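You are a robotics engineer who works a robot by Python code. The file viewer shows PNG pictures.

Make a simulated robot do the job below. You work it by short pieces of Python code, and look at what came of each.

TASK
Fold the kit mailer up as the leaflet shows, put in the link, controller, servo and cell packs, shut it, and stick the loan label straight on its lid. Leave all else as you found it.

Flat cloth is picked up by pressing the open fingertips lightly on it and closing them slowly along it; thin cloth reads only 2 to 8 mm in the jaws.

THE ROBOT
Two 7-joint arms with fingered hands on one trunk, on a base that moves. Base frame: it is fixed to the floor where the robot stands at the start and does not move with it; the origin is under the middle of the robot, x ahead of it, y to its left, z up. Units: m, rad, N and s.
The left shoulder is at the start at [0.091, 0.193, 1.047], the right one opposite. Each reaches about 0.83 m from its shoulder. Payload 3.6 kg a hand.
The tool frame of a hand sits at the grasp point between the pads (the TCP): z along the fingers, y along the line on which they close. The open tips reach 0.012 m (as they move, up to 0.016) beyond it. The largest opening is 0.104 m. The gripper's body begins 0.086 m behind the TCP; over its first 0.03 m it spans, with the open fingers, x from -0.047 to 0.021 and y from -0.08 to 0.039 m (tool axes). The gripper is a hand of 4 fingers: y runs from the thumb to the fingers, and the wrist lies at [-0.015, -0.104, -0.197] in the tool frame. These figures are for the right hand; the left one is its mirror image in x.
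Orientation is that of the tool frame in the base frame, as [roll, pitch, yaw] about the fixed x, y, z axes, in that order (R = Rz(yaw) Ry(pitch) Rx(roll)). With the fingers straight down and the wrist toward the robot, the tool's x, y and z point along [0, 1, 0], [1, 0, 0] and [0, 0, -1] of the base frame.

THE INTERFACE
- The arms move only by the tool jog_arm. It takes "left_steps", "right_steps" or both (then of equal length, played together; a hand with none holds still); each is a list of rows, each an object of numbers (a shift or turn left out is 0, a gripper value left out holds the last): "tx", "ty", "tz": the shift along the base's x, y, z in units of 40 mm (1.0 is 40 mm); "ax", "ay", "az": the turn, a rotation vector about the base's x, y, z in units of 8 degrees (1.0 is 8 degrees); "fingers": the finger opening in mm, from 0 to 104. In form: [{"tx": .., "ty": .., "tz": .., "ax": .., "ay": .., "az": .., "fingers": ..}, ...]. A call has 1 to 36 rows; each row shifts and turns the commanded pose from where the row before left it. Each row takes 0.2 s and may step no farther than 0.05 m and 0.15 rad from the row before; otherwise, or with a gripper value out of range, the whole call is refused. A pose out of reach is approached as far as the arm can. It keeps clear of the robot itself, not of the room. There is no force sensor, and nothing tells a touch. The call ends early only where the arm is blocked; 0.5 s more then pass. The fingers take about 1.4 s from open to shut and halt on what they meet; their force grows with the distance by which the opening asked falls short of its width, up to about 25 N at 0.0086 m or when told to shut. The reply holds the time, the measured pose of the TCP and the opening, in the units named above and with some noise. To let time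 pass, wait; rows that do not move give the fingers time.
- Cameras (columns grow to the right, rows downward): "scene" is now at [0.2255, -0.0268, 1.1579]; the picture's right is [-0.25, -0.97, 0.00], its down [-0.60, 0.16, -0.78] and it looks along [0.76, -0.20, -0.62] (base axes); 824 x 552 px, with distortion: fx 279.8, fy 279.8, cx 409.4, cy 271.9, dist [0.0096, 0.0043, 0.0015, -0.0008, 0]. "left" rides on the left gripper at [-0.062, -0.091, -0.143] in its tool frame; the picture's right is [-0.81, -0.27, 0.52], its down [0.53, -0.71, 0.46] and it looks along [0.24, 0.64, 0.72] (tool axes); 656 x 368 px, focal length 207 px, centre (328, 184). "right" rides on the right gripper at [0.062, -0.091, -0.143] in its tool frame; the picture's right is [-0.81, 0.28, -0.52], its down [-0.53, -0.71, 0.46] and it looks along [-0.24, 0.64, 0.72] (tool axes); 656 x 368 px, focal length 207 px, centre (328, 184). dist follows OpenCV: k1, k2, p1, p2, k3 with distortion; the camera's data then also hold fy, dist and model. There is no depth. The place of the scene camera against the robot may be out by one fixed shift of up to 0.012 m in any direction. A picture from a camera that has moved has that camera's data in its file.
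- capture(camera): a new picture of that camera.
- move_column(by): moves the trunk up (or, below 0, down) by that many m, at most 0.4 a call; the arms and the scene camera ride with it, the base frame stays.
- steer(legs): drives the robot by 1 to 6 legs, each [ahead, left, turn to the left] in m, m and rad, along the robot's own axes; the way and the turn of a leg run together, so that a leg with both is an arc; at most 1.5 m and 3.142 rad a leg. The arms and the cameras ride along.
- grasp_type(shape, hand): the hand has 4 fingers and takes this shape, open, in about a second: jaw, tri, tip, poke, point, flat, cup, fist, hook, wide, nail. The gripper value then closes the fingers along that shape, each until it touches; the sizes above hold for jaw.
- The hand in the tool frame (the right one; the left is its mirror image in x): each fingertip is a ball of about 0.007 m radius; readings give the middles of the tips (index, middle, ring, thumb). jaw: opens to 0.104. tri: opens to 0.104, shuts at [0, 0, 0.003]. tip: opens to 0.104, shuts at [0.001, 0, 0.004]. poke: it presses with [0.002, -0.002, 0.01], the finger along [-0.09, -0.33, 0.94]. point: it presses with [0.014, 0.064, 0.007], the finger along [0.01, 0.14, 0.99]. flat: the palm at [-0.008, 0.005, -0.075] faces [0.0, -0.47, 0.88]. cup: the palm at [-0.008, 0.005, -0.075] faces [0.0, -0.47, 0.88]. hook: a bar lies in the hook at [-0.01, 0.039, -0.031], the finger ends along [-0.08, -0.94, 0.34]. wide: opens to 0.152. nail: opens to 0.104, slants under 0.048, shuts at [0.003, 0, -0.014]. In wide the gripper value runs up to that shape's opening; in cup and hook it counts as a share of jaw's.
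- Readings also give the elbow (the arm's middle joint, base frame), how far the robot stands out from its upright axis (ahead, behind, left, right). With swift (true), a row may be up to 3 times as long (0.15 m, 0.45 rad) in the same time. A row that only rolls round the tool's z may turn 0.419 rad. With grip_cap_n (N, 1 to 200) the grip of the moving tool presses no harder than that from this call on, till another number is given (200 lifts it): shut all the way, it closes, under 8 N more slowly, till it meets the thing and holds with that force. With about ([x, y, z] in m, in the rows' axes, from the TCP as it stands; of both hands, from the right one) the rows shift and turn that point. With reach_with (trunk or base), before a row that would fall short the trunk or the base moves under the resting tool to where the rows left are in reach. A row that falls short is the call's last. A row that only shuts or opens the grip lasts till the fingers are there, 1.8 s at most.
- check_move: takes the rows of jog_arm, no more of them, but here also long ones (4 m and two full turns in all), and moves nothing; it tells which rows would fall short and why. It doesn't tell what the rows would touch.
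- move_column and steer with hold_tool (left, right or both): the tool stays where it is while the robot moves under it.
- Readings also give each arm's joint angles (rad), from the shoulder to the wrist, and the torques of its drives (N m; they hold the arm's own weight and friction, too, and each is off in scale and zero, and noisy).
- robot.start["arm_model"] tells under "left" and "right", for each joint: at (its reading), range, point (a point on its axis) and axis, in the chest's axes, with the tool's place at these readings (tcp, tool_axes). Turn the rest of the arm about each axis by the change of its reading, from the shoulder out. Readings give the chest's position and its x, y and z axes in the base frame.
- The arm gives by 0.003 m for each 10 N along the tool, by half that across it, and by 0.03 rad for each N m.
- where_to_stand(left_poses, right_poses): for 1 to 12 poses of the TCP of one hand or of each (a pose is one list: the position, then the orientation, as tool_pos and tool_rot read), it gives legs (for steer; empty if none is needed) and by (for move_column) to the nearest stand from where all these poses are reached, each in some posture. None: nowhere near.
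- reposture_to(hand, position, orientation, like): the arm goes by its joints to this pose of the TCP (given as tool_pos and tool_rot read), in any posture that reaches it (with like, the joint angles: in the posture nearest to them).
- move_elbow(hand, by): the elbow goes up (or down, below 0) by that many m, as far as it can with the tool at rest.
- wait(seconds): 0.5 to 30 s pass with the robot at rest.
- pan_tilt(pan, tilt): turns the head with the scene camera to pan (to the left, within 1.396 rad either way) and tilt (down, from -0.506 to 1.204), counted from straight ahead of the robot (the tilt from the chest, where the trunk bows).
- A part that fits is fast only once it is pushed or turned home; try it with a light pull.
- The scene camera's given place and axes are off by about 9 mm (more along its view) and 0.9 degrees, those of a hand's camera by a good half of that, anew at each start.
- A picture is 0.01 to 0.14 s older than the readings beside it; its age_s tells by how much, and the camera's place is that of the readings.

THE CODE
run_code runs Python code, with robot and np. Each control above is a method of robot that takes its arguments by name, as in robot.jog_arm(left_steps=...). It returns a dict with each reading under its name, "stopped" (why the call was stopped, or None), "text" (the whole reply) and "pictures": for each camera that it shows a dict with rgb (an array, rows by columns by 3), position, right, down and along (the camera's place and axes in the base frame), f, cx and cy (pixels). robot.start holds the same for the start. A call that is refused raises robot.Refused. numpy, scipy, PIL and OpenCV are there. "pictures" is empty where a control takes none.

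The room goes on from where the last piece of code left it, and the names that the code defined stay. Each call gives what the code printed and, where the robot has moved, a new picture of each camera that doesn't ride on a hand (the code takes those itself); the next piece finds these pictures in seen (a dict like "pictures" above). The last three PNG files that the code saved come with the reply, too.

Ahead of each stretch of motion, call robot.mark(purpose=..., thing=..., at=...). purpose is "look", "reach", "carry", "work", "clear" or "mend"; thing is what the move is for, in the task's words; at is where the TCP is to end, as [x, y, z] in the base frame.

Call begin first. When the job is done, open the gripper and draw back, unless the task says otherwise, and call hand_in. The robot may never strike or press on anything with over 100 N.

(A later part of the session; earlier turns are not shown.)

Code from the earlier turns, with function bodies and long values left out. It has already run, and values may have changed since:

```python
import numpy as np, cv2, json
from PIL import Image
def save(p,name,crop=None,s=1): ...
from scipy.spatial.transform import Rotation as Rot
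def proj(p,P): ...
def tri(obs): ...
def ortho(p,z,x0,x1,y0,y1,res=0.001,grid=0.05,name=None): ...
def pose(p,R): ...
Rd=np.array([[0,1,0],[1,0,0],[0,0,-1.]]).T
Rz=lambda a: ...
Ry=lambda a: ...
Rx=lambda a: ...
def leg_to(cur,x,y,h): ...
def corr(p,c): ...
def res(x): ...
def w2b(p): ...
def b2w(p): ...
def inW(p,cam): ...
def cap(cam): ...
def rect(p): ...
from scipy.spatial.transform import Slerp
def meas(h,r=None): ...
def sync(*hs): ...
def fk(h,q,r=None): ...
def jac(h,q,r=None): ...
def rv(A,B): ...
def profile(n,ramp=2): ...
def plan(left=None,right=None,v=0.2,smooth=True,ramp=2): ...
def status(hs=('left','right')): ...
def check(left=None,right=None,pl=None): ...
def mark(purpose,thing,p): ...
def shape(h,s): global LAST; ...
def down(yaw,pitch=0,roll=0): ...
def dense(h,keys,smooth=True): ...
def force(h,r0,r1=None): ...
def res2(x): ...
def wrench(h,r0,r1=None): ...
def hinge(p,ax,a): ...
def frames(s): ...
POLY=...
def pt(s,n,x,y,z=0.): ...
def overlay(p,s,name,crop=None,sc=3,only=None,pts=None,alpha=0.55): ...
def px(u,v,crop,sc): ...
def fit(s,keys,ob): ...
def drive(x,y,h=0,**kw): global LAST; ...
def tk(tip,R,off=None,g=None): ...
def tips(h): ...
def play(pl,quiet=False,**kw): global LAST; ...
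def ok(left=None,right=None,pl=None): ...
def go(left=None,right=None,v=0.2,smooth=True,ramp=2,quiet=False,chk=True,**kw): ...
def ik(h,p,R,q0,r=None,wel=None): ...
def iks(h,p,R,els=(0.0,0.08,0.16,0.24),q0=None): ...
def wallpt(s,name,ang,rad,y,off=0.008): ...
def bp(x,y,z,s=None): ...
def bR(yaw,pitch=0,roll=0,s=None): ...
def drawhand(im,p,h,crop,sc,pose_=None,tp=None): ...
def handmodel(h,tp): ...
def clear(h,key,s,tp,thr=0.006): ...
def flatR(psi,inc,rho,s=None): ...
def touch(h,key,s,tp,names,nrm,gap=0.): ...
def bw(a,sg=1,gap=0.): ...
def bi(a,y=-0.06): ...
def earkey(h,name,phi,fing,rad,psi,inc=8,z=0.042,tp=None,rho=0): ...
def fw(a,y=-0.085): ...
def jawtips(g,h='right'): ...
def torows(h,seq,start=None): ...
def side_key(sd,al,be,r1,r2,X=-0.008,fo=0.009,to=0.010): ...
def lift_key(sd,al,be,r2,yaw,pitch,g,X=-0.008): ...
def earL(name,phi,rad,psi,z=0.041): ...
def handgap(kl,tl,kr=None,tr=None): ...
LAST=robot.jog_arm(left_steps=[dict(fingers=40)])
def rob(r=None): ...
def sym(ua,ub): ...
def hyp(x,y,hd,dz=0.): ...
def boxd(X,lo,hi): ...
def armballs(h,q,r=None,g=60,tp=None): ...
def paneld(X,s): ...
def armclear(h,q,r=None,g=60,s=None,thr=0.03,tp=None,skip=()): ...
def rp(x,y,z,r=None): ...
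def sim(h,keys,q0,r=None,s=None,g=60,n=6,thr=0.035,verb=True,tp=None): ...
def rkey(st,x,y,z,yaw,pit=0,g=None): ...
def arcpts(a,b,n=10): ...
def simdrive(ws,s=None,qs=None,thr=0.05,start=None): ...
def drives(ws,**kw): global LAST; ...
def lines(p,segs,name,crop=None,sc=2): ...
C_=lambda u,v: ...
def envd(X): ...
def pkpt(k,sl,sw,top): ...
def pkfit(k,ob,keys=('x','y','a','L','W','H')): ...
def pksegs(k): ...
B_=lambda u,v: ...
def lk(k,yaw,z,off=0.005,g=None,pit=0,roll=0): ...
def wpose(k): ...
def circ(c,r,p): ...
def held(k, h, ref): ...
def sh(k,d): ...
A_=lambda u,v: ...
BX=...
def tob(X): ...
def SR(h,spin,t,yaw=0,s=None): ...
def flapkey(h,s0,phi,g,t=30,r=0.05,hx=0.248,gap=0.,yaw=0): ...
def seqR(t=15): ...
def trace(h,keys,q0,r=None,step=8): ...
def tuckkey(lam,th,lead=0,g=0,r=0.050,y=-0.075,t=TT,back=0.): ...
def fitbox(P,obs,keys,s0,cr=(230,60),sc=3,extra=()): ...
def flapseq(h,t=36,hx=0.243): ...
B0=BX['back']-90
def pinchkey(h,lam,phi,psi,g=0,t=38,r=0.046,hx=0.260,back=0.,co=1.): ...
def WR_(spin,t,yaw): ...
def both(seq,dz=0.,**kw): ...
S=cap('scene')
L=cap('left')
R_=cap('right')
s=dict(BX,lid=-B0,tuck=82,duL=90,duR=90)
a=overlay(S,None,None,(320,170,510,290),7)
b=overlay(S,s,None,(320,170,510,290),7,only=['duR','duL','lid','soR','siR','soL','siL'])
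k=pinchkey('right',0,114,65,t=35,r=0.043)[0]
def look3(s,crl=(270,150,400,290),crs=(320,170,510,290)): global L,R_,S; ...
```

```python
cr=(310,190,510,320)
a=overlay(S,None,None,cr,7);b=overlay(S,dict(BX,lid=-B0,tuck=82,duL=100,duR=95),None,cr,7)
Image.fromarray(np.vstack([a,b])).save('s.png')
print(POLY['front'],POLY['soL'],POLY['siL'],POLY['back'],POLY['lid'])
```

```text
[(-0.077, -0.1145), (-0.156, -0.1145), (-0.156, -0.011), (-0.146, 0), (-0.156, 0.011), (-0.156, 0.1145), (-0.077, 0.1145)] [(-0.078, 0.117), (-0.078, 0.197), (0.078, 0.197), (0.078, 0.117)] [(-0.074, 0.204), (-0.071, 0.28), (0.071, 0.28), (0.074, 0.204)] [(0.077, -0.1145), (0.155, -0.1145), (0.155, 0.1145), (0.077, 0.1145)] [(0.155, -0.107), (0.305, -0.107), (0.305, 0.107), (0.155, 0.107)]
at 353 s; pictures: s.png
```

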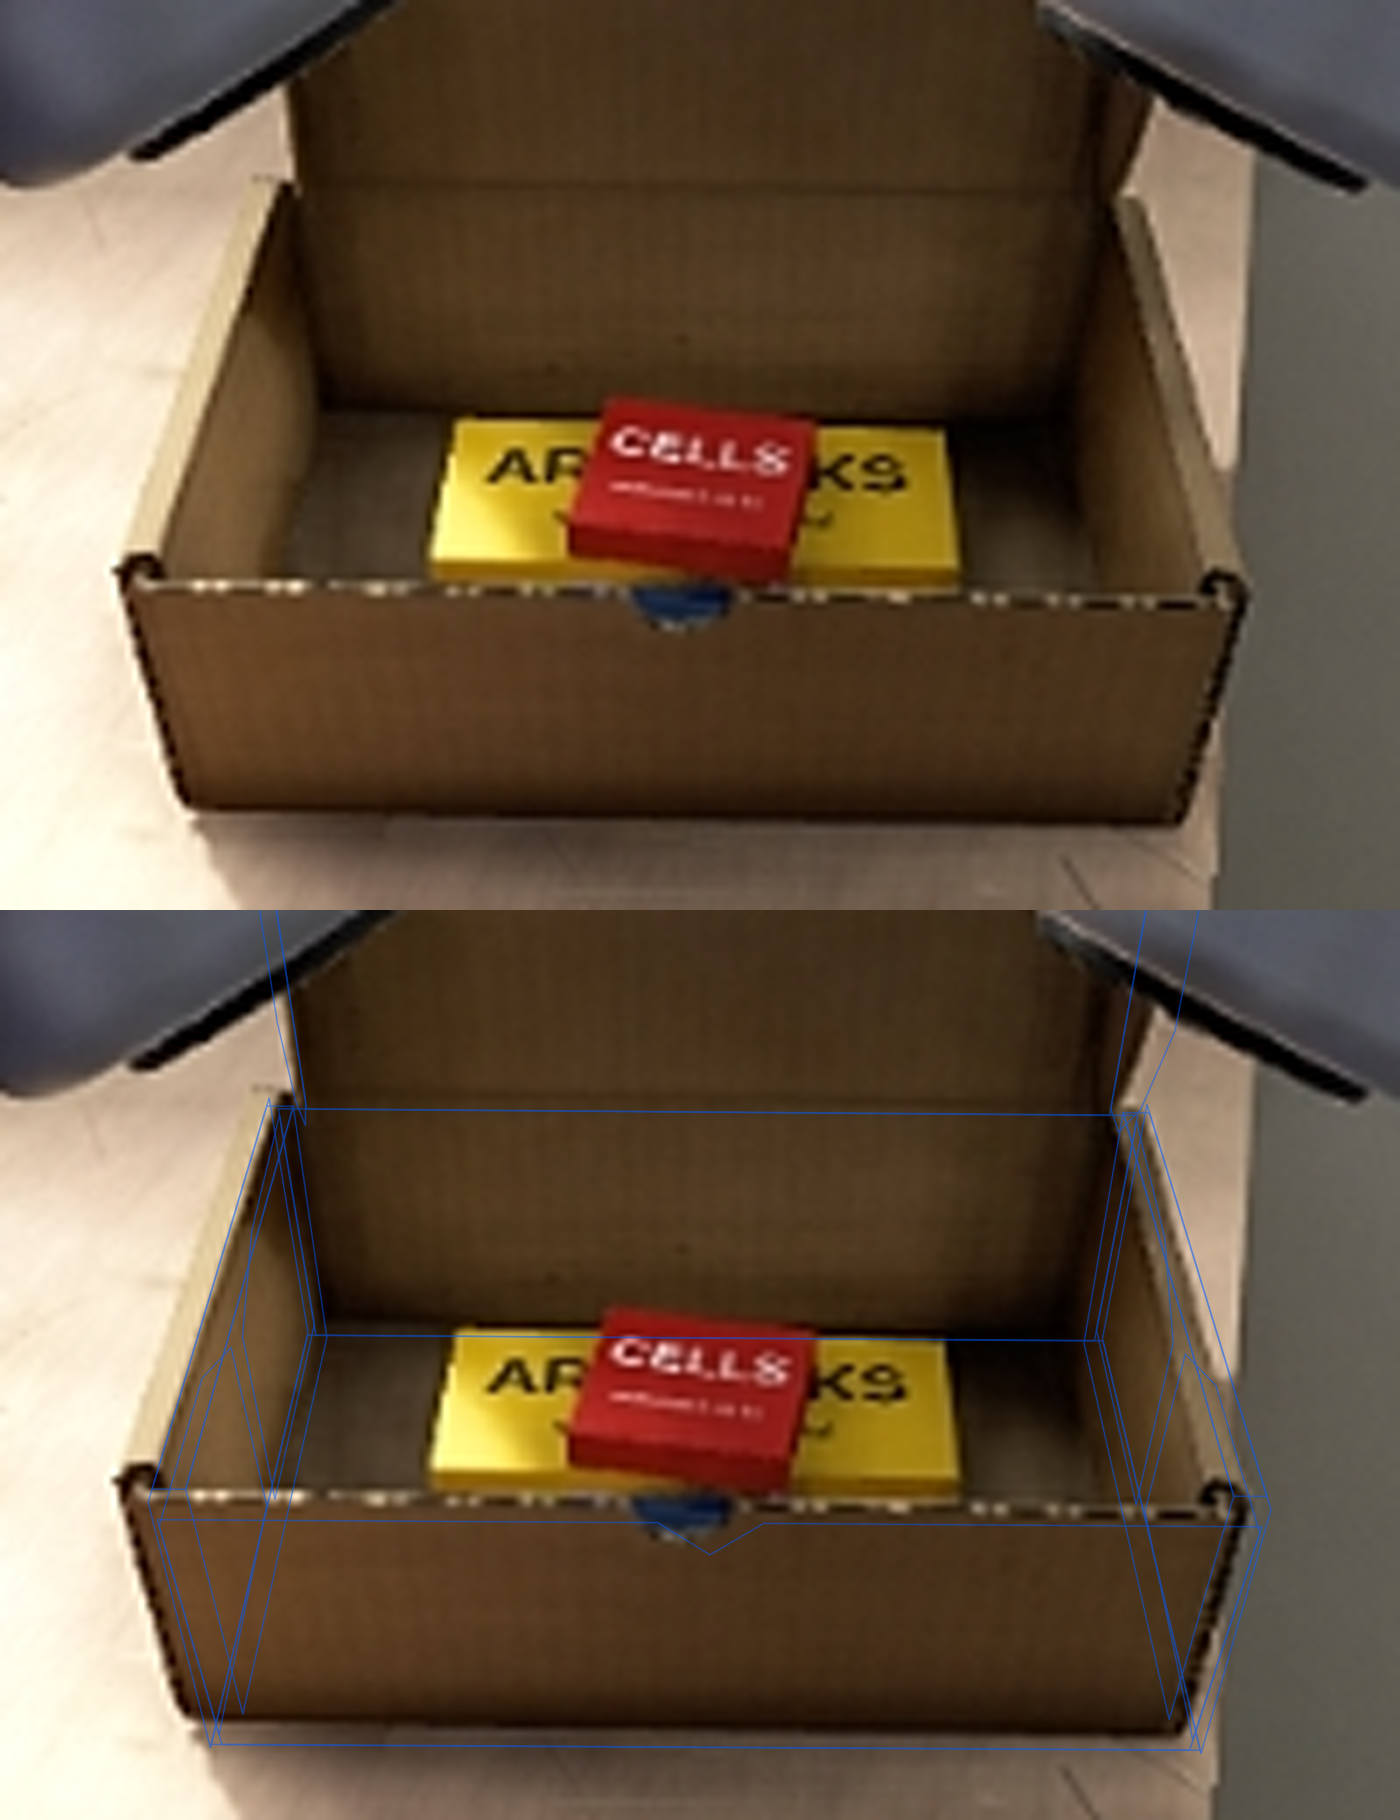

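```python
obs=[('front',-0.077,0.1165,188,806),('front',-0.077,-0.1165,1180,820),('front',-0.156,0.1145,135,586),('front',-0.156,-0.1145,1232,607),
('lid',0.155,0.107,298,186),('lid',0.155,-0.107,1105,195),('base',0.076,0.109,320,411),('base',0.076,-0.109,1080,421)]
s1=fitbox(S,obs,['x','y','yaw'],BX,cr,7)
s2=fitbox(S,obs,['x','y','yaw','z'],BX,cr,7)
a=overlay(L,dict(s1,lid=-B0,tuck=82,duL=103,duR=95),None,(150,150,560,368),3);b=overlay(L,dict(s2,lid=-B0,tuck=82,duL=103,duR=95),None,(150,150,560,368),3)
Image.fromarray(np.vstack([a,b])).save('l.png')
a=overlay(R_,dict(s1,lid=-B0,tuck=82,duL=103,duR=95),None,(100,150,510,368),3);b=overlay(R_,dict(s2,lid=-B0,tuck=82,duL=103,duR=95),None,(100,150,510,368),3)
Image.fromarray(np.vstack([a,b])).save('r.png')
```

```text
fit {'x': 0.0352, 'y': -0.1272, 'yaw': 12.2532} res [1.3, 0.4, -1.0, 1.2, 0.6, -0.3, 0.1, -0.3, 0.5, -0.4, -1.0, 0.4, 1.3, 0.0, -2.0, 0.5]
fit {'x': 0.0325, 'y': -0.1279, 'yaw': 12.2491, 'z': 0.0029} res [0.7, 0.6, -0.4, 1.4, -0.2, -0.5, 0.8, -0.4, 0.1, -0.9, -0.5, -0.2, 1.0, -0.3, -1.6, 0.3]
at 353 s; pictures: l.png, r.png
```

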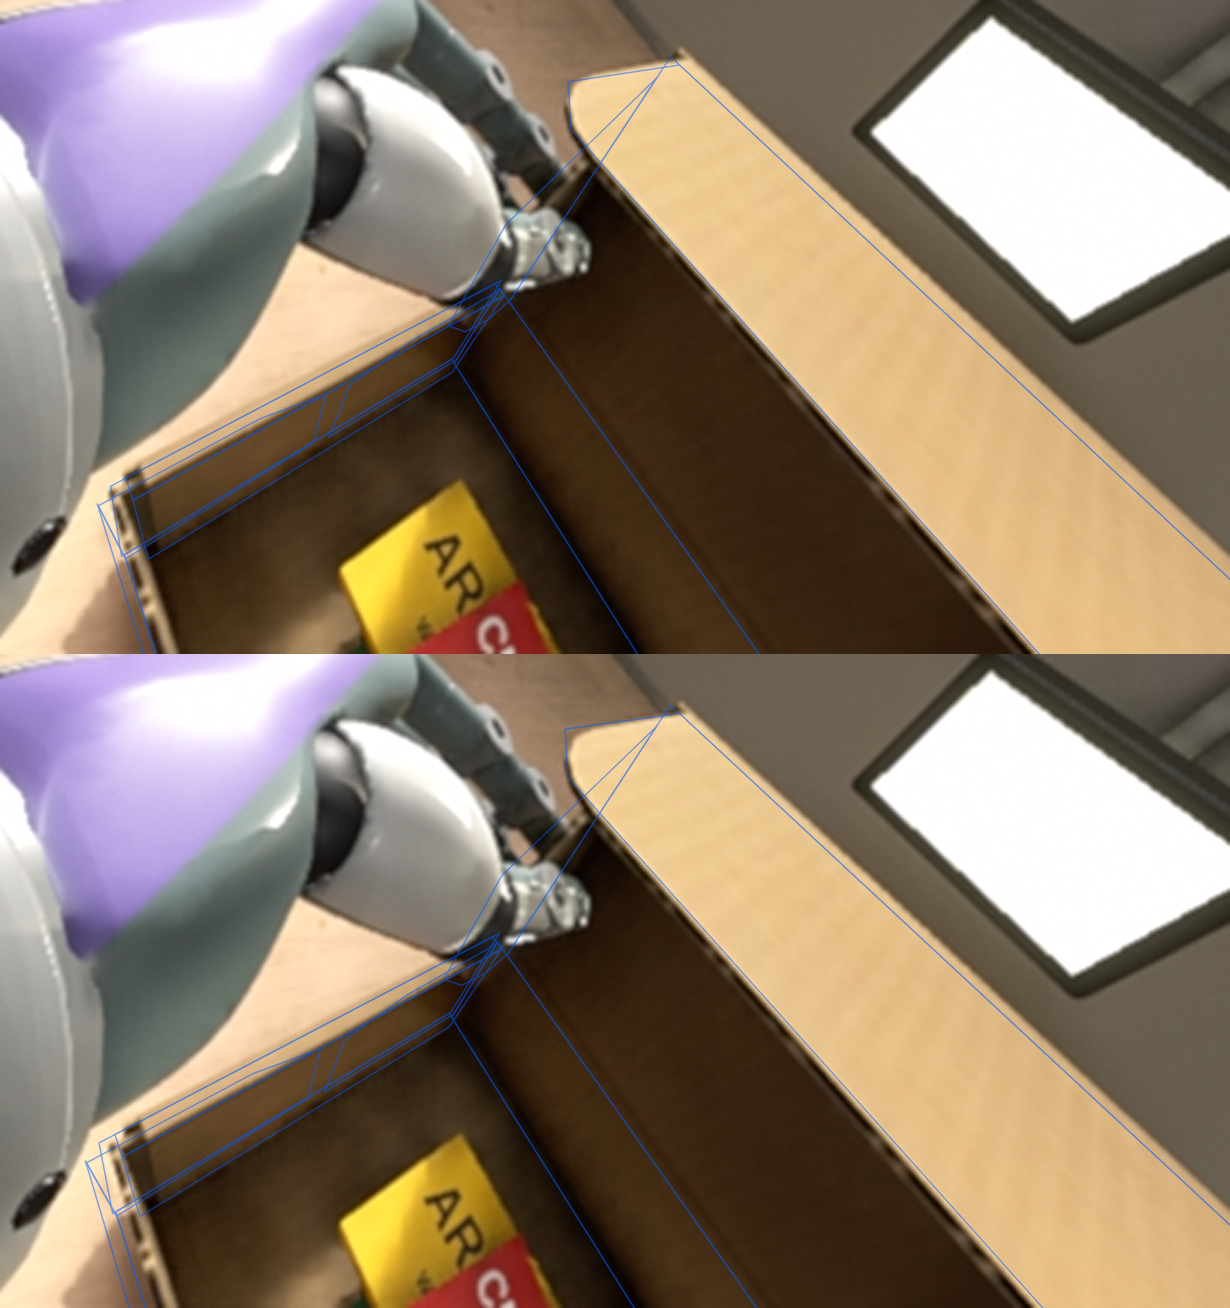

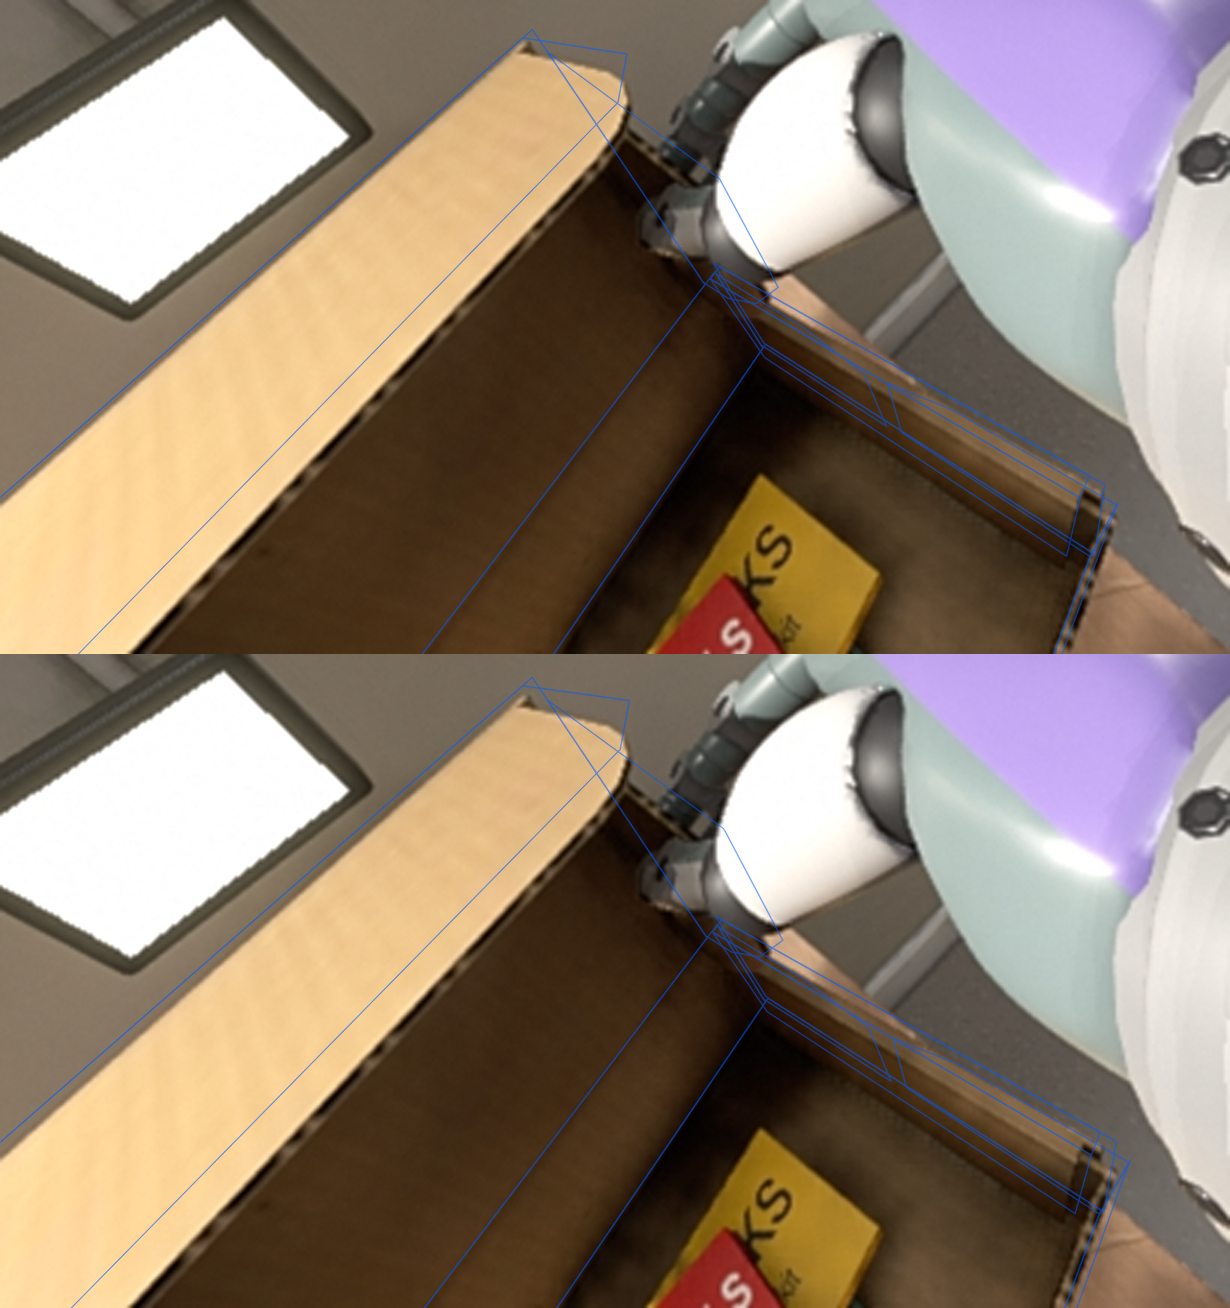

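```python
seq=[(12,114,64),(26,113,62),(40,112,60)]
K={h:[sh(pinchkey(h,*a_,g=0,t=35,r=0.043)[0],[0,0,-0.004]) for a_ in seq] for h in('left','right')}
print(ok(**K))
for i,a_ in enumerate(seq):
    s=dict(BX,lid=a_[0]-B0,tuck=82,duL=100,duR=100)
    print(a_,clear('left',K['left'][i],s,jawtips(0,'left'),0.015),handgap(K['left'][i],jawtips(0,'left'),K['right'][i],jawtips(0,'right')))
for h in K: sim(h,K[h],LAST[h+'_joint angles'],g=0)
```

```text
True
(12, 114, 64) ['duL:M0 -8'] 0.039
(26, 113, 62) ['duL:M0 -9'] 0.049
(40, 112, 60) ['duL:M0 -9'] 0.059
[ 0.023 -0.041  0.171] q [ 1.66  0.55 -1.07  2.17 -0.08 -1.81  2.44] err 0.000 el [-0.3   0.13  0.12] {}
[ 0.001 -0.045  0.153] q [ 1.54  0.64 -1.23  2.24 -0.45 -1.68  2.61] err 0.000 el [-0.34  0.15  0.1 ] {}
[-0.015 -0.048  0.13 ] q [ 1.44  0.68 -1.38  2.16 -0.85 -1.58  2.82] err 0.000 el [-0.36  0.15  0.08] {}
[ 0.064 -0.217  0.171] q [ 1.75  0.59 -1.17  2.18 -0.02 -1.82  2.54] err 0.000 el [-0.14 -0.53  0.15] {}
[ 0.044 -0.223  0.153] q [ 1.64  0.66 -1.34  2.24 -0.4  -1.73  2.69] err 0.000 el [-0.16 -0.55  0.12] {}
[ 0.028 -0.228  0.13 ] q [ 1.55  0.69 -1.5   2.16 -0.8  -1.66  2.88] err 0.000 el [-0.17 -0.56  0.1 ] {'table:wrist': 32}
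at 353 s; pictures: scene
```

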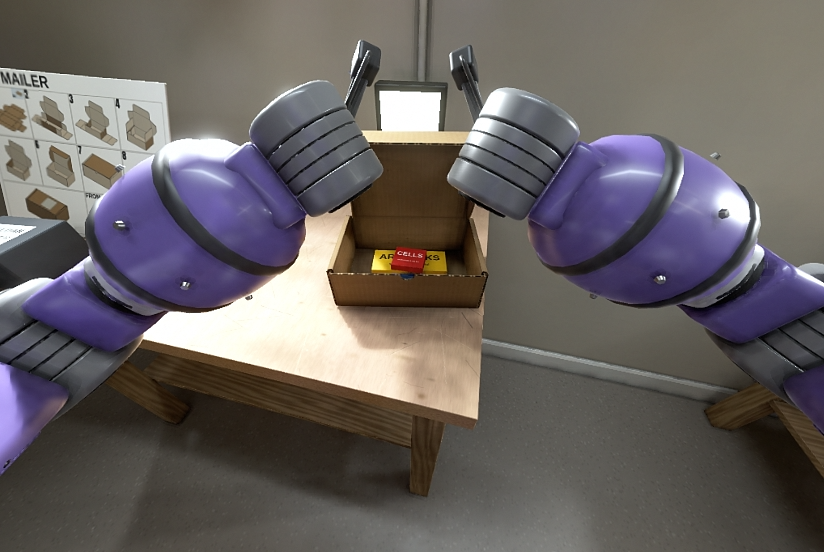

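```python
seq=[(12,114,64),(25,113,62),(37,112,60)]
k=pinchkey('right',*seq[-1],t=35,r=0.043)[0]
mark('work','lid of the kit mailer',k[0])
both(seq,dz=-0.004,v=0.10)
print(LAST['left_fingertips'],LAST['right_fingertips'])
S=cap('scene');L=cap('left');R_=cap('right')
s=dict(s1,lid=37-B0,tuck=82,duL=98,duR=95)
overlay(S,s,'s.png',(290,130,530,340),5);overlay(L,s,'l.png',(150,100,600,368),3);overlay(R_,s,'r.png',(56,100,506,368),3)
```

```text
t 356.0 rows 13
left W [-0.0134 -0.042   0.1355] err mm [-1.6  5.6  0.6] rot err [-0.2  0.2  1.6] grip 0.0001 q [1.415, 0.668, -1.299, 2.19, -0.775, -1.592, 2.735] elbow [-0.36  0.15  0.08]
right W [ 0.0323 -0.2305  0.1347] err mm [ 1.7 -3.7 -0.2] rot err [ 0.2 -0.4 -1.1] grip 0.0005 q [1.41, 0.675, -1.297, 2.189, -0.787, -1.587, 2.745] elbow [-0.19 -0.56  0.07]
[[-0.0053, 0.0137, 0.0059], [0.011, 0.0089, 0.0058], [0.0267, 0.0011, -0.0008], [-0.0018, -0.0097, 0.0035]] [[0.0061, 0.0137, 0.0059], [-0.0106, 0.0085, 0.0053], [-0.0269, 0.0033, -0.0019], [0.0009, -0.0091, 0.0034]]
at 356 s; pictures: scene, s.png, l.png, r.png
```

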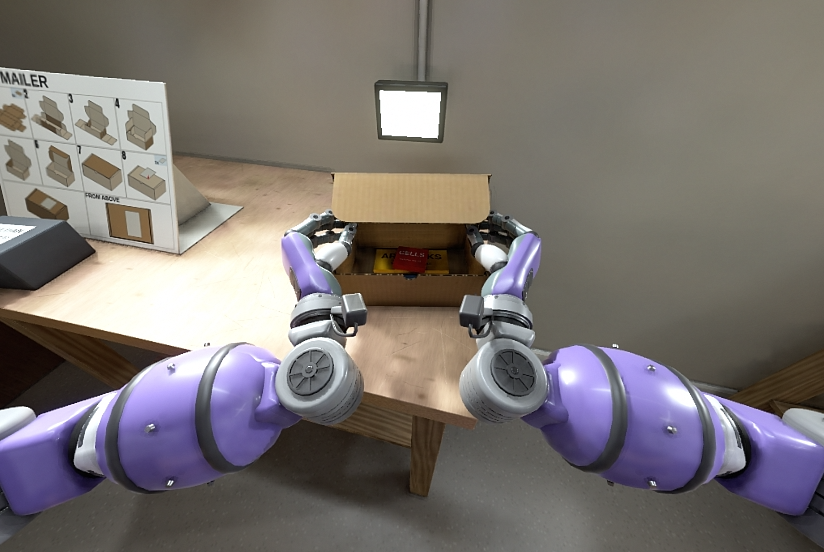

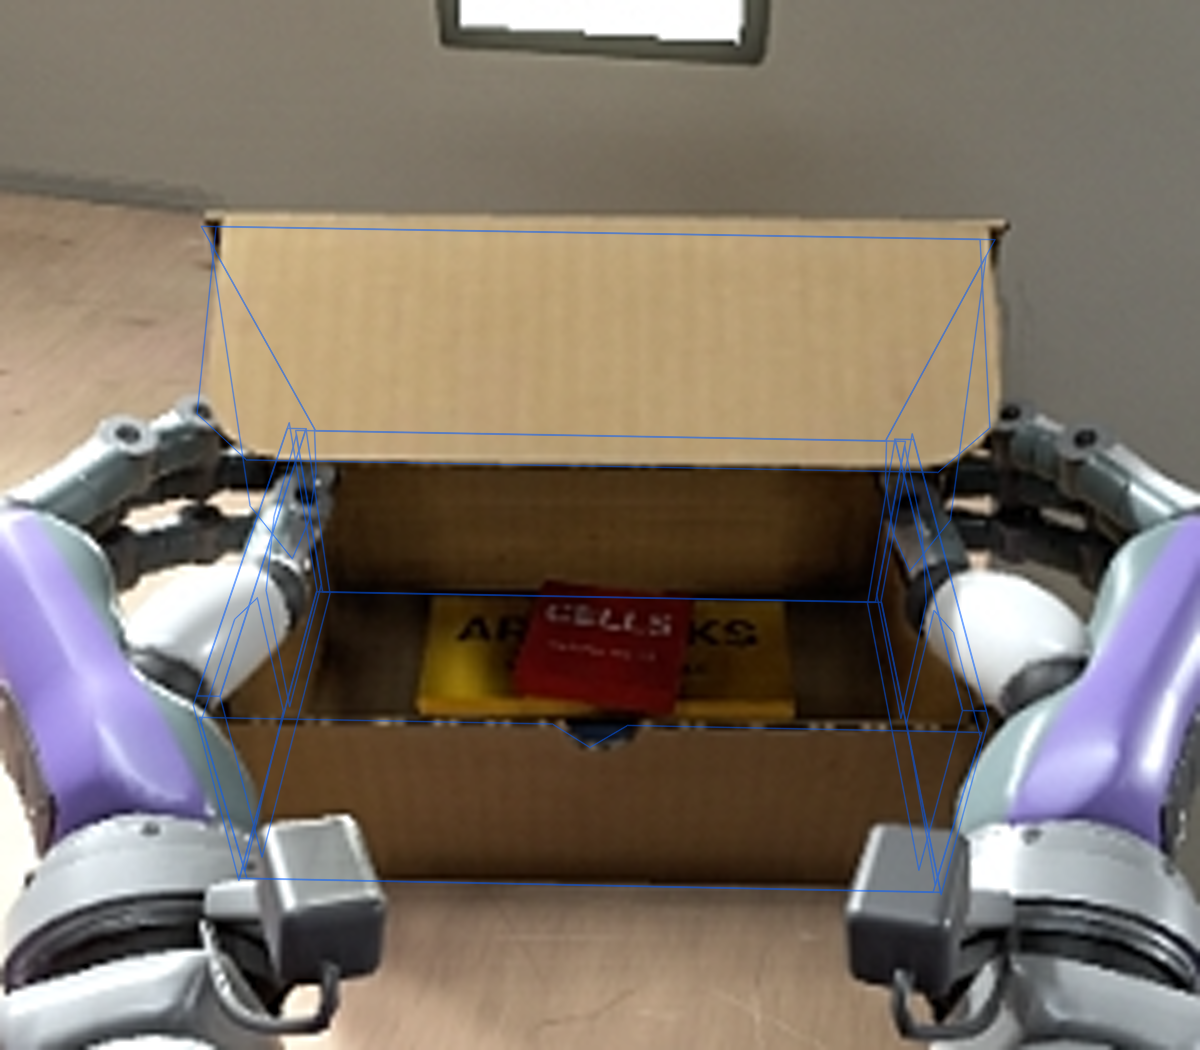

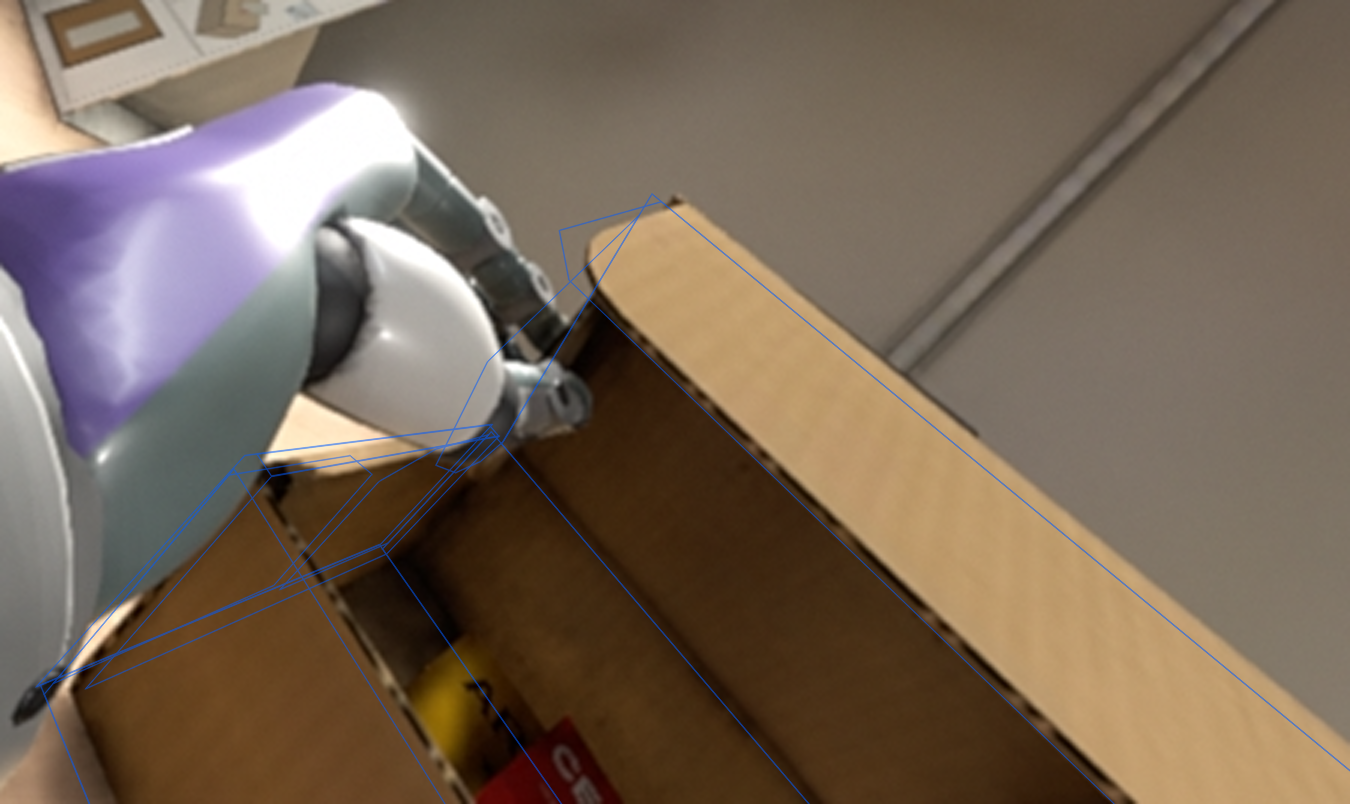

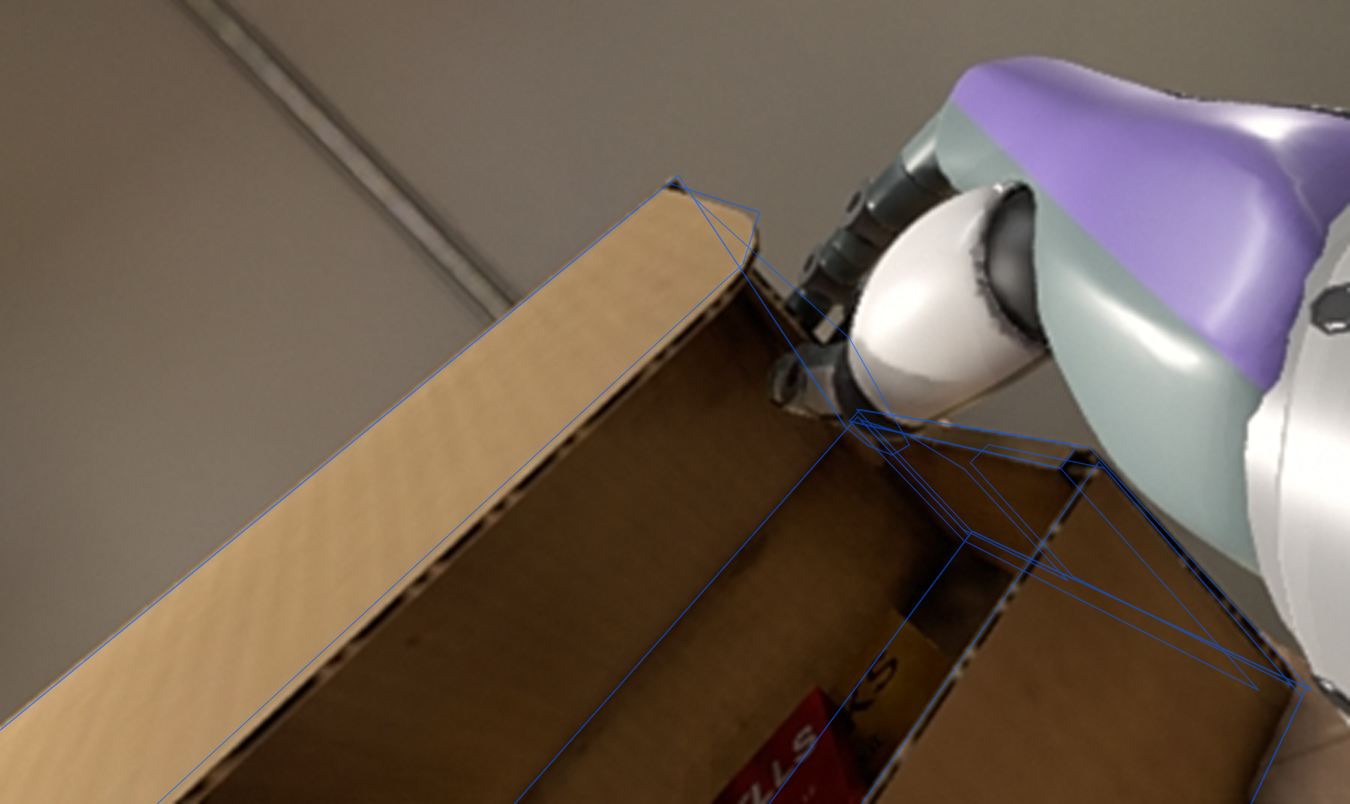

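```python
BO=dict(BX)   # pose the pinch keys were built on
def cornerkey(h,lam,th,a=0.040,r=0.045,y=0.,s0=None,open_=0.):
    s=dict(s0 or BX);s.update(lid=lam-(s['back']-90),tuck=th,duL=90,duR=90)
    sg=1 if h=='right' else -1
    F=pt(s,'lid',0.305-a,y,-0.0085);T=pt(s,'tuck',0.305+r,y,-0.0085+(-open_));d=F-T;n=np.linalg.norm(d)
    pit=np.degrees(np.arcsin(d[2]/n));R__=bR(0,pit,s=s)
    return ((F+T)/2-R__@[0,0,0.0035],R__,(n-0.015)*1000),s,pit
def rel(h,phi,back,g,d=(0,0,0),psi=60):
    k=pinchkey(h,37,phi,psi,g=g,t=35,r=0.043,back=back)[0];return sh(k,Rz(BX['yaw'])@np.array(d)+[0,0,-0.004])
KR=[rel('right',100,0.002,30),rel('right',99,0.05,34),rel('right',99,0.085,40,(0,-0.02,0.03))]
Ra=KR[-1][1];Rb=bR(0,15,s=s1);sl=Slerp([0,1],Rot.from_matrix([Ra,Rb]))
KR+=[(bp(-0.135,-0.125,0.225,s1),sl(0.45).as_matrix(),65),(bp(-0.10,-0.05,0.262,s1),sl(0.85).as_matrix(),85),(bp(-0.055,0.0,0.262,s1),Rb,90)]
KL=[rel('left',100,0.002,30),rel('left',99,0.05,34),rel('left',99,0.10,40,(0,0.05,0.025))]
for h,K_ in(('right',KR),('left',KL)):
    d=dense(h,K_,True);print(h)
    for i in range(0,len(d['u']),max(1,len(d['u'])//22)):
        k=(d['p'][i],d['sl'](d['u'][i]).as_matrix());g=d['g'][i]
        print(round(float(d['u'][i]),2),tob(k[0]).round(3),int(g),[clear(h,k,dict(s1,lid=l-B0,tuck=82,duL=90,duR=90),jawtips(g,h),0.010) for l in (36,20)])
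    qq=sim(h,K_,LAST[h+'_joint angles'])
    if h=='right':
        C=[cornerkey('right',*a_,s0=s1) for a_ in[(35,82),(50,95),(56,110),(69,110)]]
        for c in C: print(c[2],c[0][2],tob(c[0][0]).round(3),clear('right',c[0],c[1],jawtips(c[0][2]),0.012),handgap(KL[-1],jawtips(40,'left'),c[0],jawtips(c[0][2])))
        sim(h,[c[0] for c in C],qq)
```

```text
right
0.0 [-0.022 -0.092  0.135] 0 [['duR:M0 -6'], ['duR:M0 -5']]
0.03 [-0.04  -0.111  0.134] 31 [['duR:T0 3'], []]
0.06 [-0.068 -0.121  0.135] 33 [[], []]
0.09 [-0.088 -0.142  0.147] 36 [[], []]
0.11 [-0.101 -0.156  0.166] 39 [[], []]
0.14 [-0.108 -0.154  0.176] 43 [[], []]
0.17 [-0.115 -0.151  0.185] 46 [[], []]
0.2 [-0.12  -0.147  0.193] 49 [[], []]
0.23 [-0.125 -0.142  0.2  ] 52 [[], []]
0.26 [-0.128 -0.137  0.206] 55 [[], []]
0.29 [-0.131 -0.131  0.212] 58 [[], []]
0.31 [-0.132 -0.125  0.218] 61 [[], []]
0.34 [-0.132 -0.12   0.224] 64 [[], []]
0.37 [-0.13  -0.114  0.23 ] 67 [[], []]
0.4 [-0.128 -0.106  0.237] 69 [[], []]
0.43 [-0.124 -0.097  0.244] 72 [[], []]
0.46 [-0.119 -0.087  0.25 ] 75 [[], []]
0.49 [-0.113 -0.076  0.255] 78 [[], []]
0.51 [-0.106 -0.064  0.26 ] 81 [[], []]
0.54 [-0.099 -0.05   0.262] 83 [[], []]
0.57 [-0.089 -0.036  0.262] 86 [[], []]
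0.6 [-0.073 -0.018  0.262] 87 [[], []]
0.63 [-0.053  0.001  0.262] 89 [[], []]
[ 0.029 -0.237  0.134] q [ 1.41  0.71 -1.3   2.22 -0.78 -1.57  2.76] err 0.000 el [-0.2  -0.57  0.08] {}
[-0.009 -0.267  0.135] q [ 1.34  0.81 -1.32  2.38 -0.84 -1.63  2.75] err 0.000 el [-0.21 -0.6   0.08] {}
[-0.032 -0.308  0.166] q [ 0.96  0.83 -0.89  2.51 -0.9  -1.43  2.58] err 0.008 el [-0.28 -0.63  0.04] {}
[-0.07  -0.278  0.225] q [ 1.35 -0.4  -0.06  2.51 -0.43 -1.99  0.38] err 0.065 el [-0.24 -0.27  0.06] {'table:elbow': 9}
[-0.052 -0.197  0.262] q [ 1.42 -0.4  -0.29  2.33 -0.5  -2.01  0.14] err 0.035 el [-0.23 -0.26  0.07] {'table:elbow': 10}
[-0.019 -0.139  0.262] q [ 1.6  -0.4  -0.32  1.95 -0.43 -2.01  0.15] err 0.027 el [-0.21 -0.25  0.12] {'table:elbow': 20}
-11.505709879271093 60.37473057795338 [-0.011  0.004  0.185] ['lid:M0 -1', 'tuck:T0 -1'] 0.165
10.516332298720252 55.05593957458599 [-0.033  0.005  0.153] ['lid:M0 -1', 'tuck:T0 -1'] 0.136
24.738643685047915 47.8132568155305 [-0.035  0.005  0.138] ['lid:M0 -1', 'tuck:T0 -1'] 0.099
37.73864368504795 47.81325681553053 [-0.045  0.005  0.11 ] ['front:T0 5', 'lid:M0 -1', 'tuck:T0 -1'] 0.077
[ 0.019 -0.131  0.185] q [ 1.76 -0.4  -0.09  1.36 -0.28 -2.01  0.2 ] err 0.038 el [-0.18 -0.25  0.16] {}
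[-0.002 -0.135  0.153] q [ 1.41 -0.39 -0.33  1.92 -0.43 -1.98  0.17] err 0.030 el [-0.23 -0.26  0.07] {'table:elbow': 14}
[-0.004 -0.136  0.138] q [ 1.2  -0.29 -0.48  2.1  -0.49 -1.74  0.25] err 0.000 el [-0.26 -0.29  0.02] {'table:elbow': 5}
[-0.014 -0.138  0.11 ] q [ 0.99 -0.15 -0.62  2.2  -0.6  -1.44  0.4 ] err 0.000 el [-0.31 -0.34 -0.03] {'table:elbow': 21}
left
0.0 [-0.022  0.092  0.135] 0 [['duL:M1 -8'], ['duL:I1 -6']]
0.01 [-0.024  0.099  0.134] 19 [['duL:I0 -8'], ['duL:I0 -8']]
0.01 [-0.028  0.103  0.134] 30 [['duL:I0 -1'], ['duL:I0 -1']]
0.02 [-0.033  0.106  0.134] 30 [['duL:I0 2'], ['duL:I0 4']]
0.03 [-0.039  0.109  0.134] 31 [['duL:I0 5'], ['duL:I0 9']]
0.03 [-0.045  0.112  0.134] 31 [['duL:I0 8'], []]
0.04 [-0.052  0.114  0.134] 32 [[], []]
0.05 [-0.059  0.117  0.134] 32 [[], []]
0.05 [-0.065  0.119  0.135] 33 [[], []]
0.06 [-0.07   0.122  0.135] 34 [[], []]
0.07 [-0.075  0.126  0.136] 34 [[], []]
0.07 [-0.079  0.13   0.136] 34 [[], []]
0.08 [-0.084  0.134  0.137] 35 [[], []]
0.09 [-0.088  0.138  0.139] 35 [[], []]
0.09 [-0.092  0.143  0.141] 36 [[], []]
0.1 [-0.096  0.148  0.142] 36 [[], []]
0.11 [-0.099  0.154  0.145] 37 [[], []]
0.11 [-0.102  0.159  0.147] 37 [[], []]
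0.12 [-0.105  0.165  0.149] 38 [[], []]
0.13 [-0.108  0.171  0.152] 38 [[], []]
0.13 [-0.111  0.178  0.155] 39 [[], []]
0.14 [-0.113  0.185  0.158] 39 [[], []]
0.15 [-0.115  0.191  0.161] 39 [[], []]
[-0.018 -0.039  0.134] q [ 1.41  0.71 -1.3   2.21 -0.77 -1.56  2.76] err 0.000 el [-0.37  0.16  0.08] {}
[-0.065 -0.029  0.135] q [ 1.35  0.81 -1.33  2.37 -0.83 -1.62  2.75] err 0.000 el [-0.4   0.18  0.08] {}
[-0.126  0.029  0.161] q [ 0.36  0.03 -0.04  2.51 -0.51 -0.52  1.73] err 0.014 el [-0.56 -0.07 -0.06] {}
at 356 s; pictures: none, as the robot has not moved
```

```python
def HR(h,spin,psi,t,s0=None):
    s0=s0 or BX;sg=1 if h=='left' else -1
    return Rz(s0['yaw'])@Ry(-spin)@Rz(sg*psi)@Rx(-sg*(90-t))@Rd
def cgrip(h,lam,th,R__,r=0.045,y=-0.04,s0=None,g=None,a=None):
    s=dict(s0 or BX);s.update(lid=lam-(s['back']-90),tuck=th,duL=90,duR=90);Fl=np.linalg.inv(frames(s)['lid'])
    T=pt(s,'tuck',0.305+r,y,-0.0085)
    def f(g_):
        tp=jawtips(g_,h);p=T-R__@tp[3];Lc=(np.c_[tp[:3]@R__.T+p,np.ones(3)]@Fl.T)[:,:3];return p,Lc
    lo,hi=5,104
    for i in range(20):
        m=(lo+hi)/2
        if np.sort(f(m)[1][:,2])[1:].mean()>-0.0085: lo=m
        else: hi=m
    p,Lc=f(m);return (p,R__,m),s,Lc
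q0=sim('right',KR[:2],LAST['right_joint angles'],verb=False)
for spin,psi,t in[(25,0,45),(25,15,45),(30,20,45),(30,20,55),(35,30,50),(35,30,60),(30,15,60),(35,20,70)]:
    R__=HR('right',spin,psi,t,s1);print(spin,psi,t)
    ks=[]
    for lam,th in[(45,82),(56,110),(68,110)]:
        k,s,Lc=cgrip('right',lam,th,R__,s0=s1,r=0.043);ks.append(k)
        print('  ',lam,th,'g %.0f'%k[2],'a',(305-Lc[:,0]*1000).round(0),'y',(Lc[:,1]*1000).round(0),'gap',(-Lc[:,2]*1000-8.5).round(0),clear('right',k,s,jawtips(k[2]),0.010))
    q=sim('right',[(bp(-0.10,-0.15,0.18,s1),HR('right',35,35,38,s1))]+ks[:2],q0,verb=False);sim('right',ks[2:],q)
```

```text
25 0 45
   45 82 g 42 a [ 2. 14. 23.] y [-35. -47. -62.] gap [ 5.  1. -1.] ['lid:R0 -2', 'tuck:T0 -2']
   56 110 g 53 a [39. 49. 58.] y [-35. -47. -62.] gap [ 8.  2. -2.] ['lid:R0 -2', 'tuck:T0 -2', 'duR:palm 1']
   68 110 g 68 a [61. 70. 77.] y [-35. -47. -62.] gap [11.  3. -3.] ['front:T0 5', 'lid:R0 -3', 'tuck:T0 -2', 'duR:palm 3']
[ 0.009 -0.176  0.112] q [ 1.42  0.88 -0.89  2.17  0.47 -0.72  1.45] err 0.000 el [-0.2  -0.62  0.11] {}
25 15 45
   45 82 g 48 a [ 4. 14. 22.] y [-52. -63. -77.] gap [10.  3. -3.] ['lid:R0 -3', 'tuck:T0 -2']
   56 110 g 59 a [41. 50. 57.] y [-54. -66. -80.] gap [13.  4. -4.] ['lid:R0 -4', 'tuck:T0 -2', 'duR:R7 8']
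   68 110 g 75 a [64. 71. 76.] y [-58. -70. -84.] gap [15.  4. -4.] ['front:T0 5', 'lid:R0 -5', 'tuck:T0 -2', 'duR:palm 4']
[ 0.013 -0.187  0.112] q [ 1.25  0.79 -0.78  2.27  0.13 -0.94  1.71] err 0.000 el [-0.22 -0.6   0.07] {}
30 20 45
   45 82 g 48 a [-2.  9. 17.] y [-57. -68. -82.] gap [10.  3. -3.] ['lid:R0 -4', 'tuck:T0 -2', 'duR:R2 8']
   56 110 g 58 a [34. 44. 50.] y [-60. -71. -86.] gap [13.  4. -4.] ['lid:R0 -4', 'tuck:T0 -2', 'duR:R1 6']
   68 110 g 71 a [55. 62. 67.] y [-65. -76. -90.] gap [15.  4. -4.] ['front:T0 5', 'lid:R0 -5', 'tuck:T0 -2', 'duR:R1 3']
[ 0.009 -0.191  0.114] q [ 1.12  0.72 -0.73  2.3  -0.09 -0.95  1.76] err 0.000 el [-0.24 -0.59  0.04] {}
30 20 55
   45 82 g 48 a [-1.  8. 13.] y [-57. -69. -85.] gap [10.  3. -3.] ['lid:R0 -4', 'tuck:T0 -2', 'duR:R1 9']
   56 110 g 57 a [35. 42. 46.] y [-60. -72. -88.] gap [12.  3. -3.] ['lid:R0 -4', 'tuck:T0 -2', 'duR:R1 7']
   68 110 g 69 a [55. 60. 62.] y [-64. -77. -92.] gap [14.  4. -4.] ['front:T0 5', 'lid:R0 -4', 'tuck:T0 -2', 'duR:R1 5']
[ 0.008 -0.19   0.114] q [ 1.24  0.67 -0.81  2.33 -0.05 -1.23  1.66] err 0.000 el [-0.22 -0.57  0.05] {}
35 30 50
   45 82 g 54 a [-7.  3. 10.] y [-70. -81. -95.] gap [12.  4. -4.] ['lid:R0 -5', 'tuck:T0 -2', 'duR:R1 2']
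   56 110 g 63 a [29. 37. 42.] y [-74. -85. -99.] gap [15.  5. -5.] ['lid:R0 -5', 'tuck:T0 -2', 'duR:R0 -0']
   68 110 g 74 a [47. 53. 56.] y [ -80.  -91. -105.] gap [17.  5. -5.] ['front:T0 5', 'lid:R0 -6', 'tuck:T0 -2', 'duR:R0 -5']
[ 0.007 -0.199  0.116] q [ 0.97  0.53 -0.66  2.34 -0.36 -1.1   1.7 ] err 0.000 el [-0.27 -0.55 -0.  ] {}
35 30 60
   45 82 g 55 a [-6.  2.  6.] y [-70. -82. -97.] gap [13.  4. -4.] ['lid:R0 -5', 'tuck:T0 -2', 'duR:R0 2']
   56 110 g 63 a [30. 36. 38.] y [ -74.  -86. -101.] gap [14.  4. -4.] ['lid:R0 -5', 'tuck:T0 -2', 'duR:R0 -2']
   68 110 g 73 a [48. 51. 52.] y [ -79.  -91. -106.] gap [15.  5. -5.] ['front:T0 5', 'lid:R0 -5', 'tuck:T0 -2', 'duR:R0 -5']
[ 0.006 -0.198  0.116] q [ 1.06  0.43 -0.69  2.35 -0.35 -1.36  1.53] err 0.000 el [-0.25 -0.51 -0.  ] {}
30 15 60
   45 82 g 45 a [-1.  7. 11.] y [-50. -64. -80.] gap [ 8.  2. -2.] ['lid:R0 -3', 'tuck:T0 -2']
   56 110 g 53 a [34. 41. 44.] y [-52. -66. -83.] gap [10.  3. -3.] ['lid:R0 -3', 'tuck:T0 -2']
   68 110 g 65 a [53. 58. 60.] y [-55. -69. -86.] gap [11.  3. -3.] ['front:T0 5', 'lid:R0 -3', 'tuck:T0 -2']
[ 0.006 -0.186  0.114] q [ 1.35  0.69 -0.88  2.33  0.03 -1.29  1.58] err 0.000 el [-0.2  -0.57  0.07] {}
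35 20 70
   45 82 g 46 a [-5.  0.  1.] y [-55. -70. -87.] gap [ 9.  3. -3.] ['lid:R0 -3', 'tuck:R0 -3']
   56 110 g 53 a [29. 33. 33.] y [-58. -72. -89.] gap [10.  3. -3.] ['lid:R0 -3', 'tuck:T0 -2', 'duR:R1 9']
   68 110 g 61 a [46. 48. 47.] y [-60. -75. -92.] gap [11.  3. -3.] ['front:T0 5', 'lid:R0 -3', 'tuck:T0 -2', 'duR:R0 7']
[ 0.003 -0.19   0.115] q [ 1.27  0.49 -0.83  2.34 -0.21 -1.53  1.41] err 0.000 el [-0.21 -0.52  0.03] {}
at 356 s; pictures: none, as the robot has not moved
```

```python
KR=[rel('right',99,0.002,30),rel('right',99,0.05,34),(bp(-0.085,-0.175,0.175,s1),HR('right',30,42,38,s1),55)]
KL=[rel('left',99,0.002,30),rel('left',99,0.05,34),rel('left',99,0.062,45,(0,0.075,0.02))]
K2=[(bp(-0.05,-0.155,0.225,s1),HR('right',18,15,48,s1),85),(bp(-0.015,-0.04,0.25,s1),HR('right',5,0,60,s1),95)]
def sweep(h,K_,states,thr=0.010,n=20):
    d=dense(h,K_,True)
    for i in list(range(0,len(d['u']),max(1,len(d['u'])//n)))+[len(d['u'])-1]:
        k=(d['p'][i],d['sl'](d['u'][i]).as_matrix());g=d['g'][i];c=[clear(h,k,s_,jawtips(g,h),thr) for s_ in states]
        if any(c): print(h,round(float(d['u'][i]),2),tob(k[0]).round(3),int(g),c)
ST=[dict(s1,lid=l-B0,tuck=82,duL=90,duR=90) for l in(36,20)]
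sweep('right',KR+K2,ST);sweep('left',KL,ST)
trace('right',KR+K2,LAST['right_joint angles']);sim('right',KR+K2,LAST['right_joint angles']);sim('left',KL,LAST['left_joint angles'])
print(ok(left=KL,right=KR),ok(right=KR+K2))
```

```text
right 0.0 [-0.022 -0.092  0.135] 0 [['duR:M0 -6'], ['duR:M0 -5']]
right 0.03 [-0.037 -0.11   0.134] 31 [['duR:T0 4'], []]
left 0.0 [-0.022  0.092  0.135] 0 [['duL:M1 -8'], ['duL:I1 -6']]
left 0.01 [-0.024  0.099  0.134] 19 [['duL:I0 -9'], ['duL:I0 -8']]
left 0.01 [-0.028  0.104  0.133] 30 [['duL:I0 -0'], ['duL:I0 -0']]
left 0.02 [-0.034  0.107  0.134] 30 [['duL:I0 3'], ['duL:I0 5']]
left 0.03 [-0.041  0.11   0.134] 31 [['duL:I0 6'], []]
left 0.04 [-0.049  0.113  0.134] 32 [['duL:I0 9'], []]
err 0.015 maxstep 0.34 min|q6| 0.94 elbow-table 0.246 qmin [ 1.1  0.6 -1.3  1.8 -0.8 -1.6  1.3] qmax [ 2.1  1.3 -0.7  2.5  1.2 -0.9  2.8] end [ 2.1  0.6 -1.   1.8  1.2 -1.4  1.3]
[ 0.029 -0.238  0.133] q [ 1.4   0.72 -1.3   2.22 -0.78 -1.57  2.76] err 0.000 el [-0.2  -0.57  0.08] {}
[-0.009 -0.267  0.135] q [ 1.34  0.81 -1.32  2.38 -0.84 -1.63  2.75] err 0.000 el [-0.21 -0.6   0.08] {}
[-0.011 -0.316  0.175] q [ 0.83  1.05 -0.46  2.51 -0.32 -0.99  2.35] err 0.015 el [-0.3  -0.68  0.09] {}
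[ 0.019 -0.289  0.225] q [ 1.61  1.16 -0.66  2.3   0.88 -1.01  1.58] err 0.012 el [-0.23 -0.68  0.19] {}
[ 0.029 -0.17   0.25 ] q [ 2.07  0.62 -0.89  1.84  1.13 -1.45  1.25] err 0.000 el [-0.12 -0.53  0.24] {}
[-0.018 -0.039  0.133] q [ 1.41  0.71 -1.3   2.21 -0.77 -1.56  2.76] err 0.000 el [-0.37  0.16  0.08] {}
[-0.065 -0.029  0.135] q [ 1.35  0.81 -1.33  2.37 -0.83 -1.62  2.75] err 0.000 el [-0.4   0.18  0.08] {}
[-0.094  0.046  0.155] q [ 1.34  1.15 -1.26  2.48 -0.74 -1.49  2.92] err 0.000 el [-0.47  0.23  0.14] {}
4 rows: right hand would fall short: row 3, 4 (row 3: joint 4 at its end (1 is at the shoulder); short by 0.005 m and 0.017 rad; the last pose is in reach with the trunk moved by 0.05 m; with reach_with the robot looks for a place from which the rows are in reach)
left fingertips at the last pose, as now bent (base frame): [[0.704, -0.468, 0.964], [0.704, -0.468, 0.948], [0.696, -0.471, 0.93], [0.701, -0.489, 0.955]]
right fingertips at the last pose, as now bent (base frame): [[0.848, -0.824, 0.983], [0.846, -0.83, 0.967], [0.842, -0.839, 0.952], [0.828, -0.819, 0.971]]
11 rows: right hand would fall short: row 3, 4, 5 (row 3: joint 4 at its end (1 is at the shoulder); short by 0.015 m and 0.07 rad; another posture of the arm reaches the last pose; with reach_with the robot looks for a place from which the rows are in reach)
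right fingertips at the last pose, as now bent (base frame): [[0.862, -0.662, 1.049], [0.863, -0.678, 1.041], [0.865, -0.695, 1.037], [0.842, -0.675, 1.047]]
False False
at 356 s; pictures: scene
```

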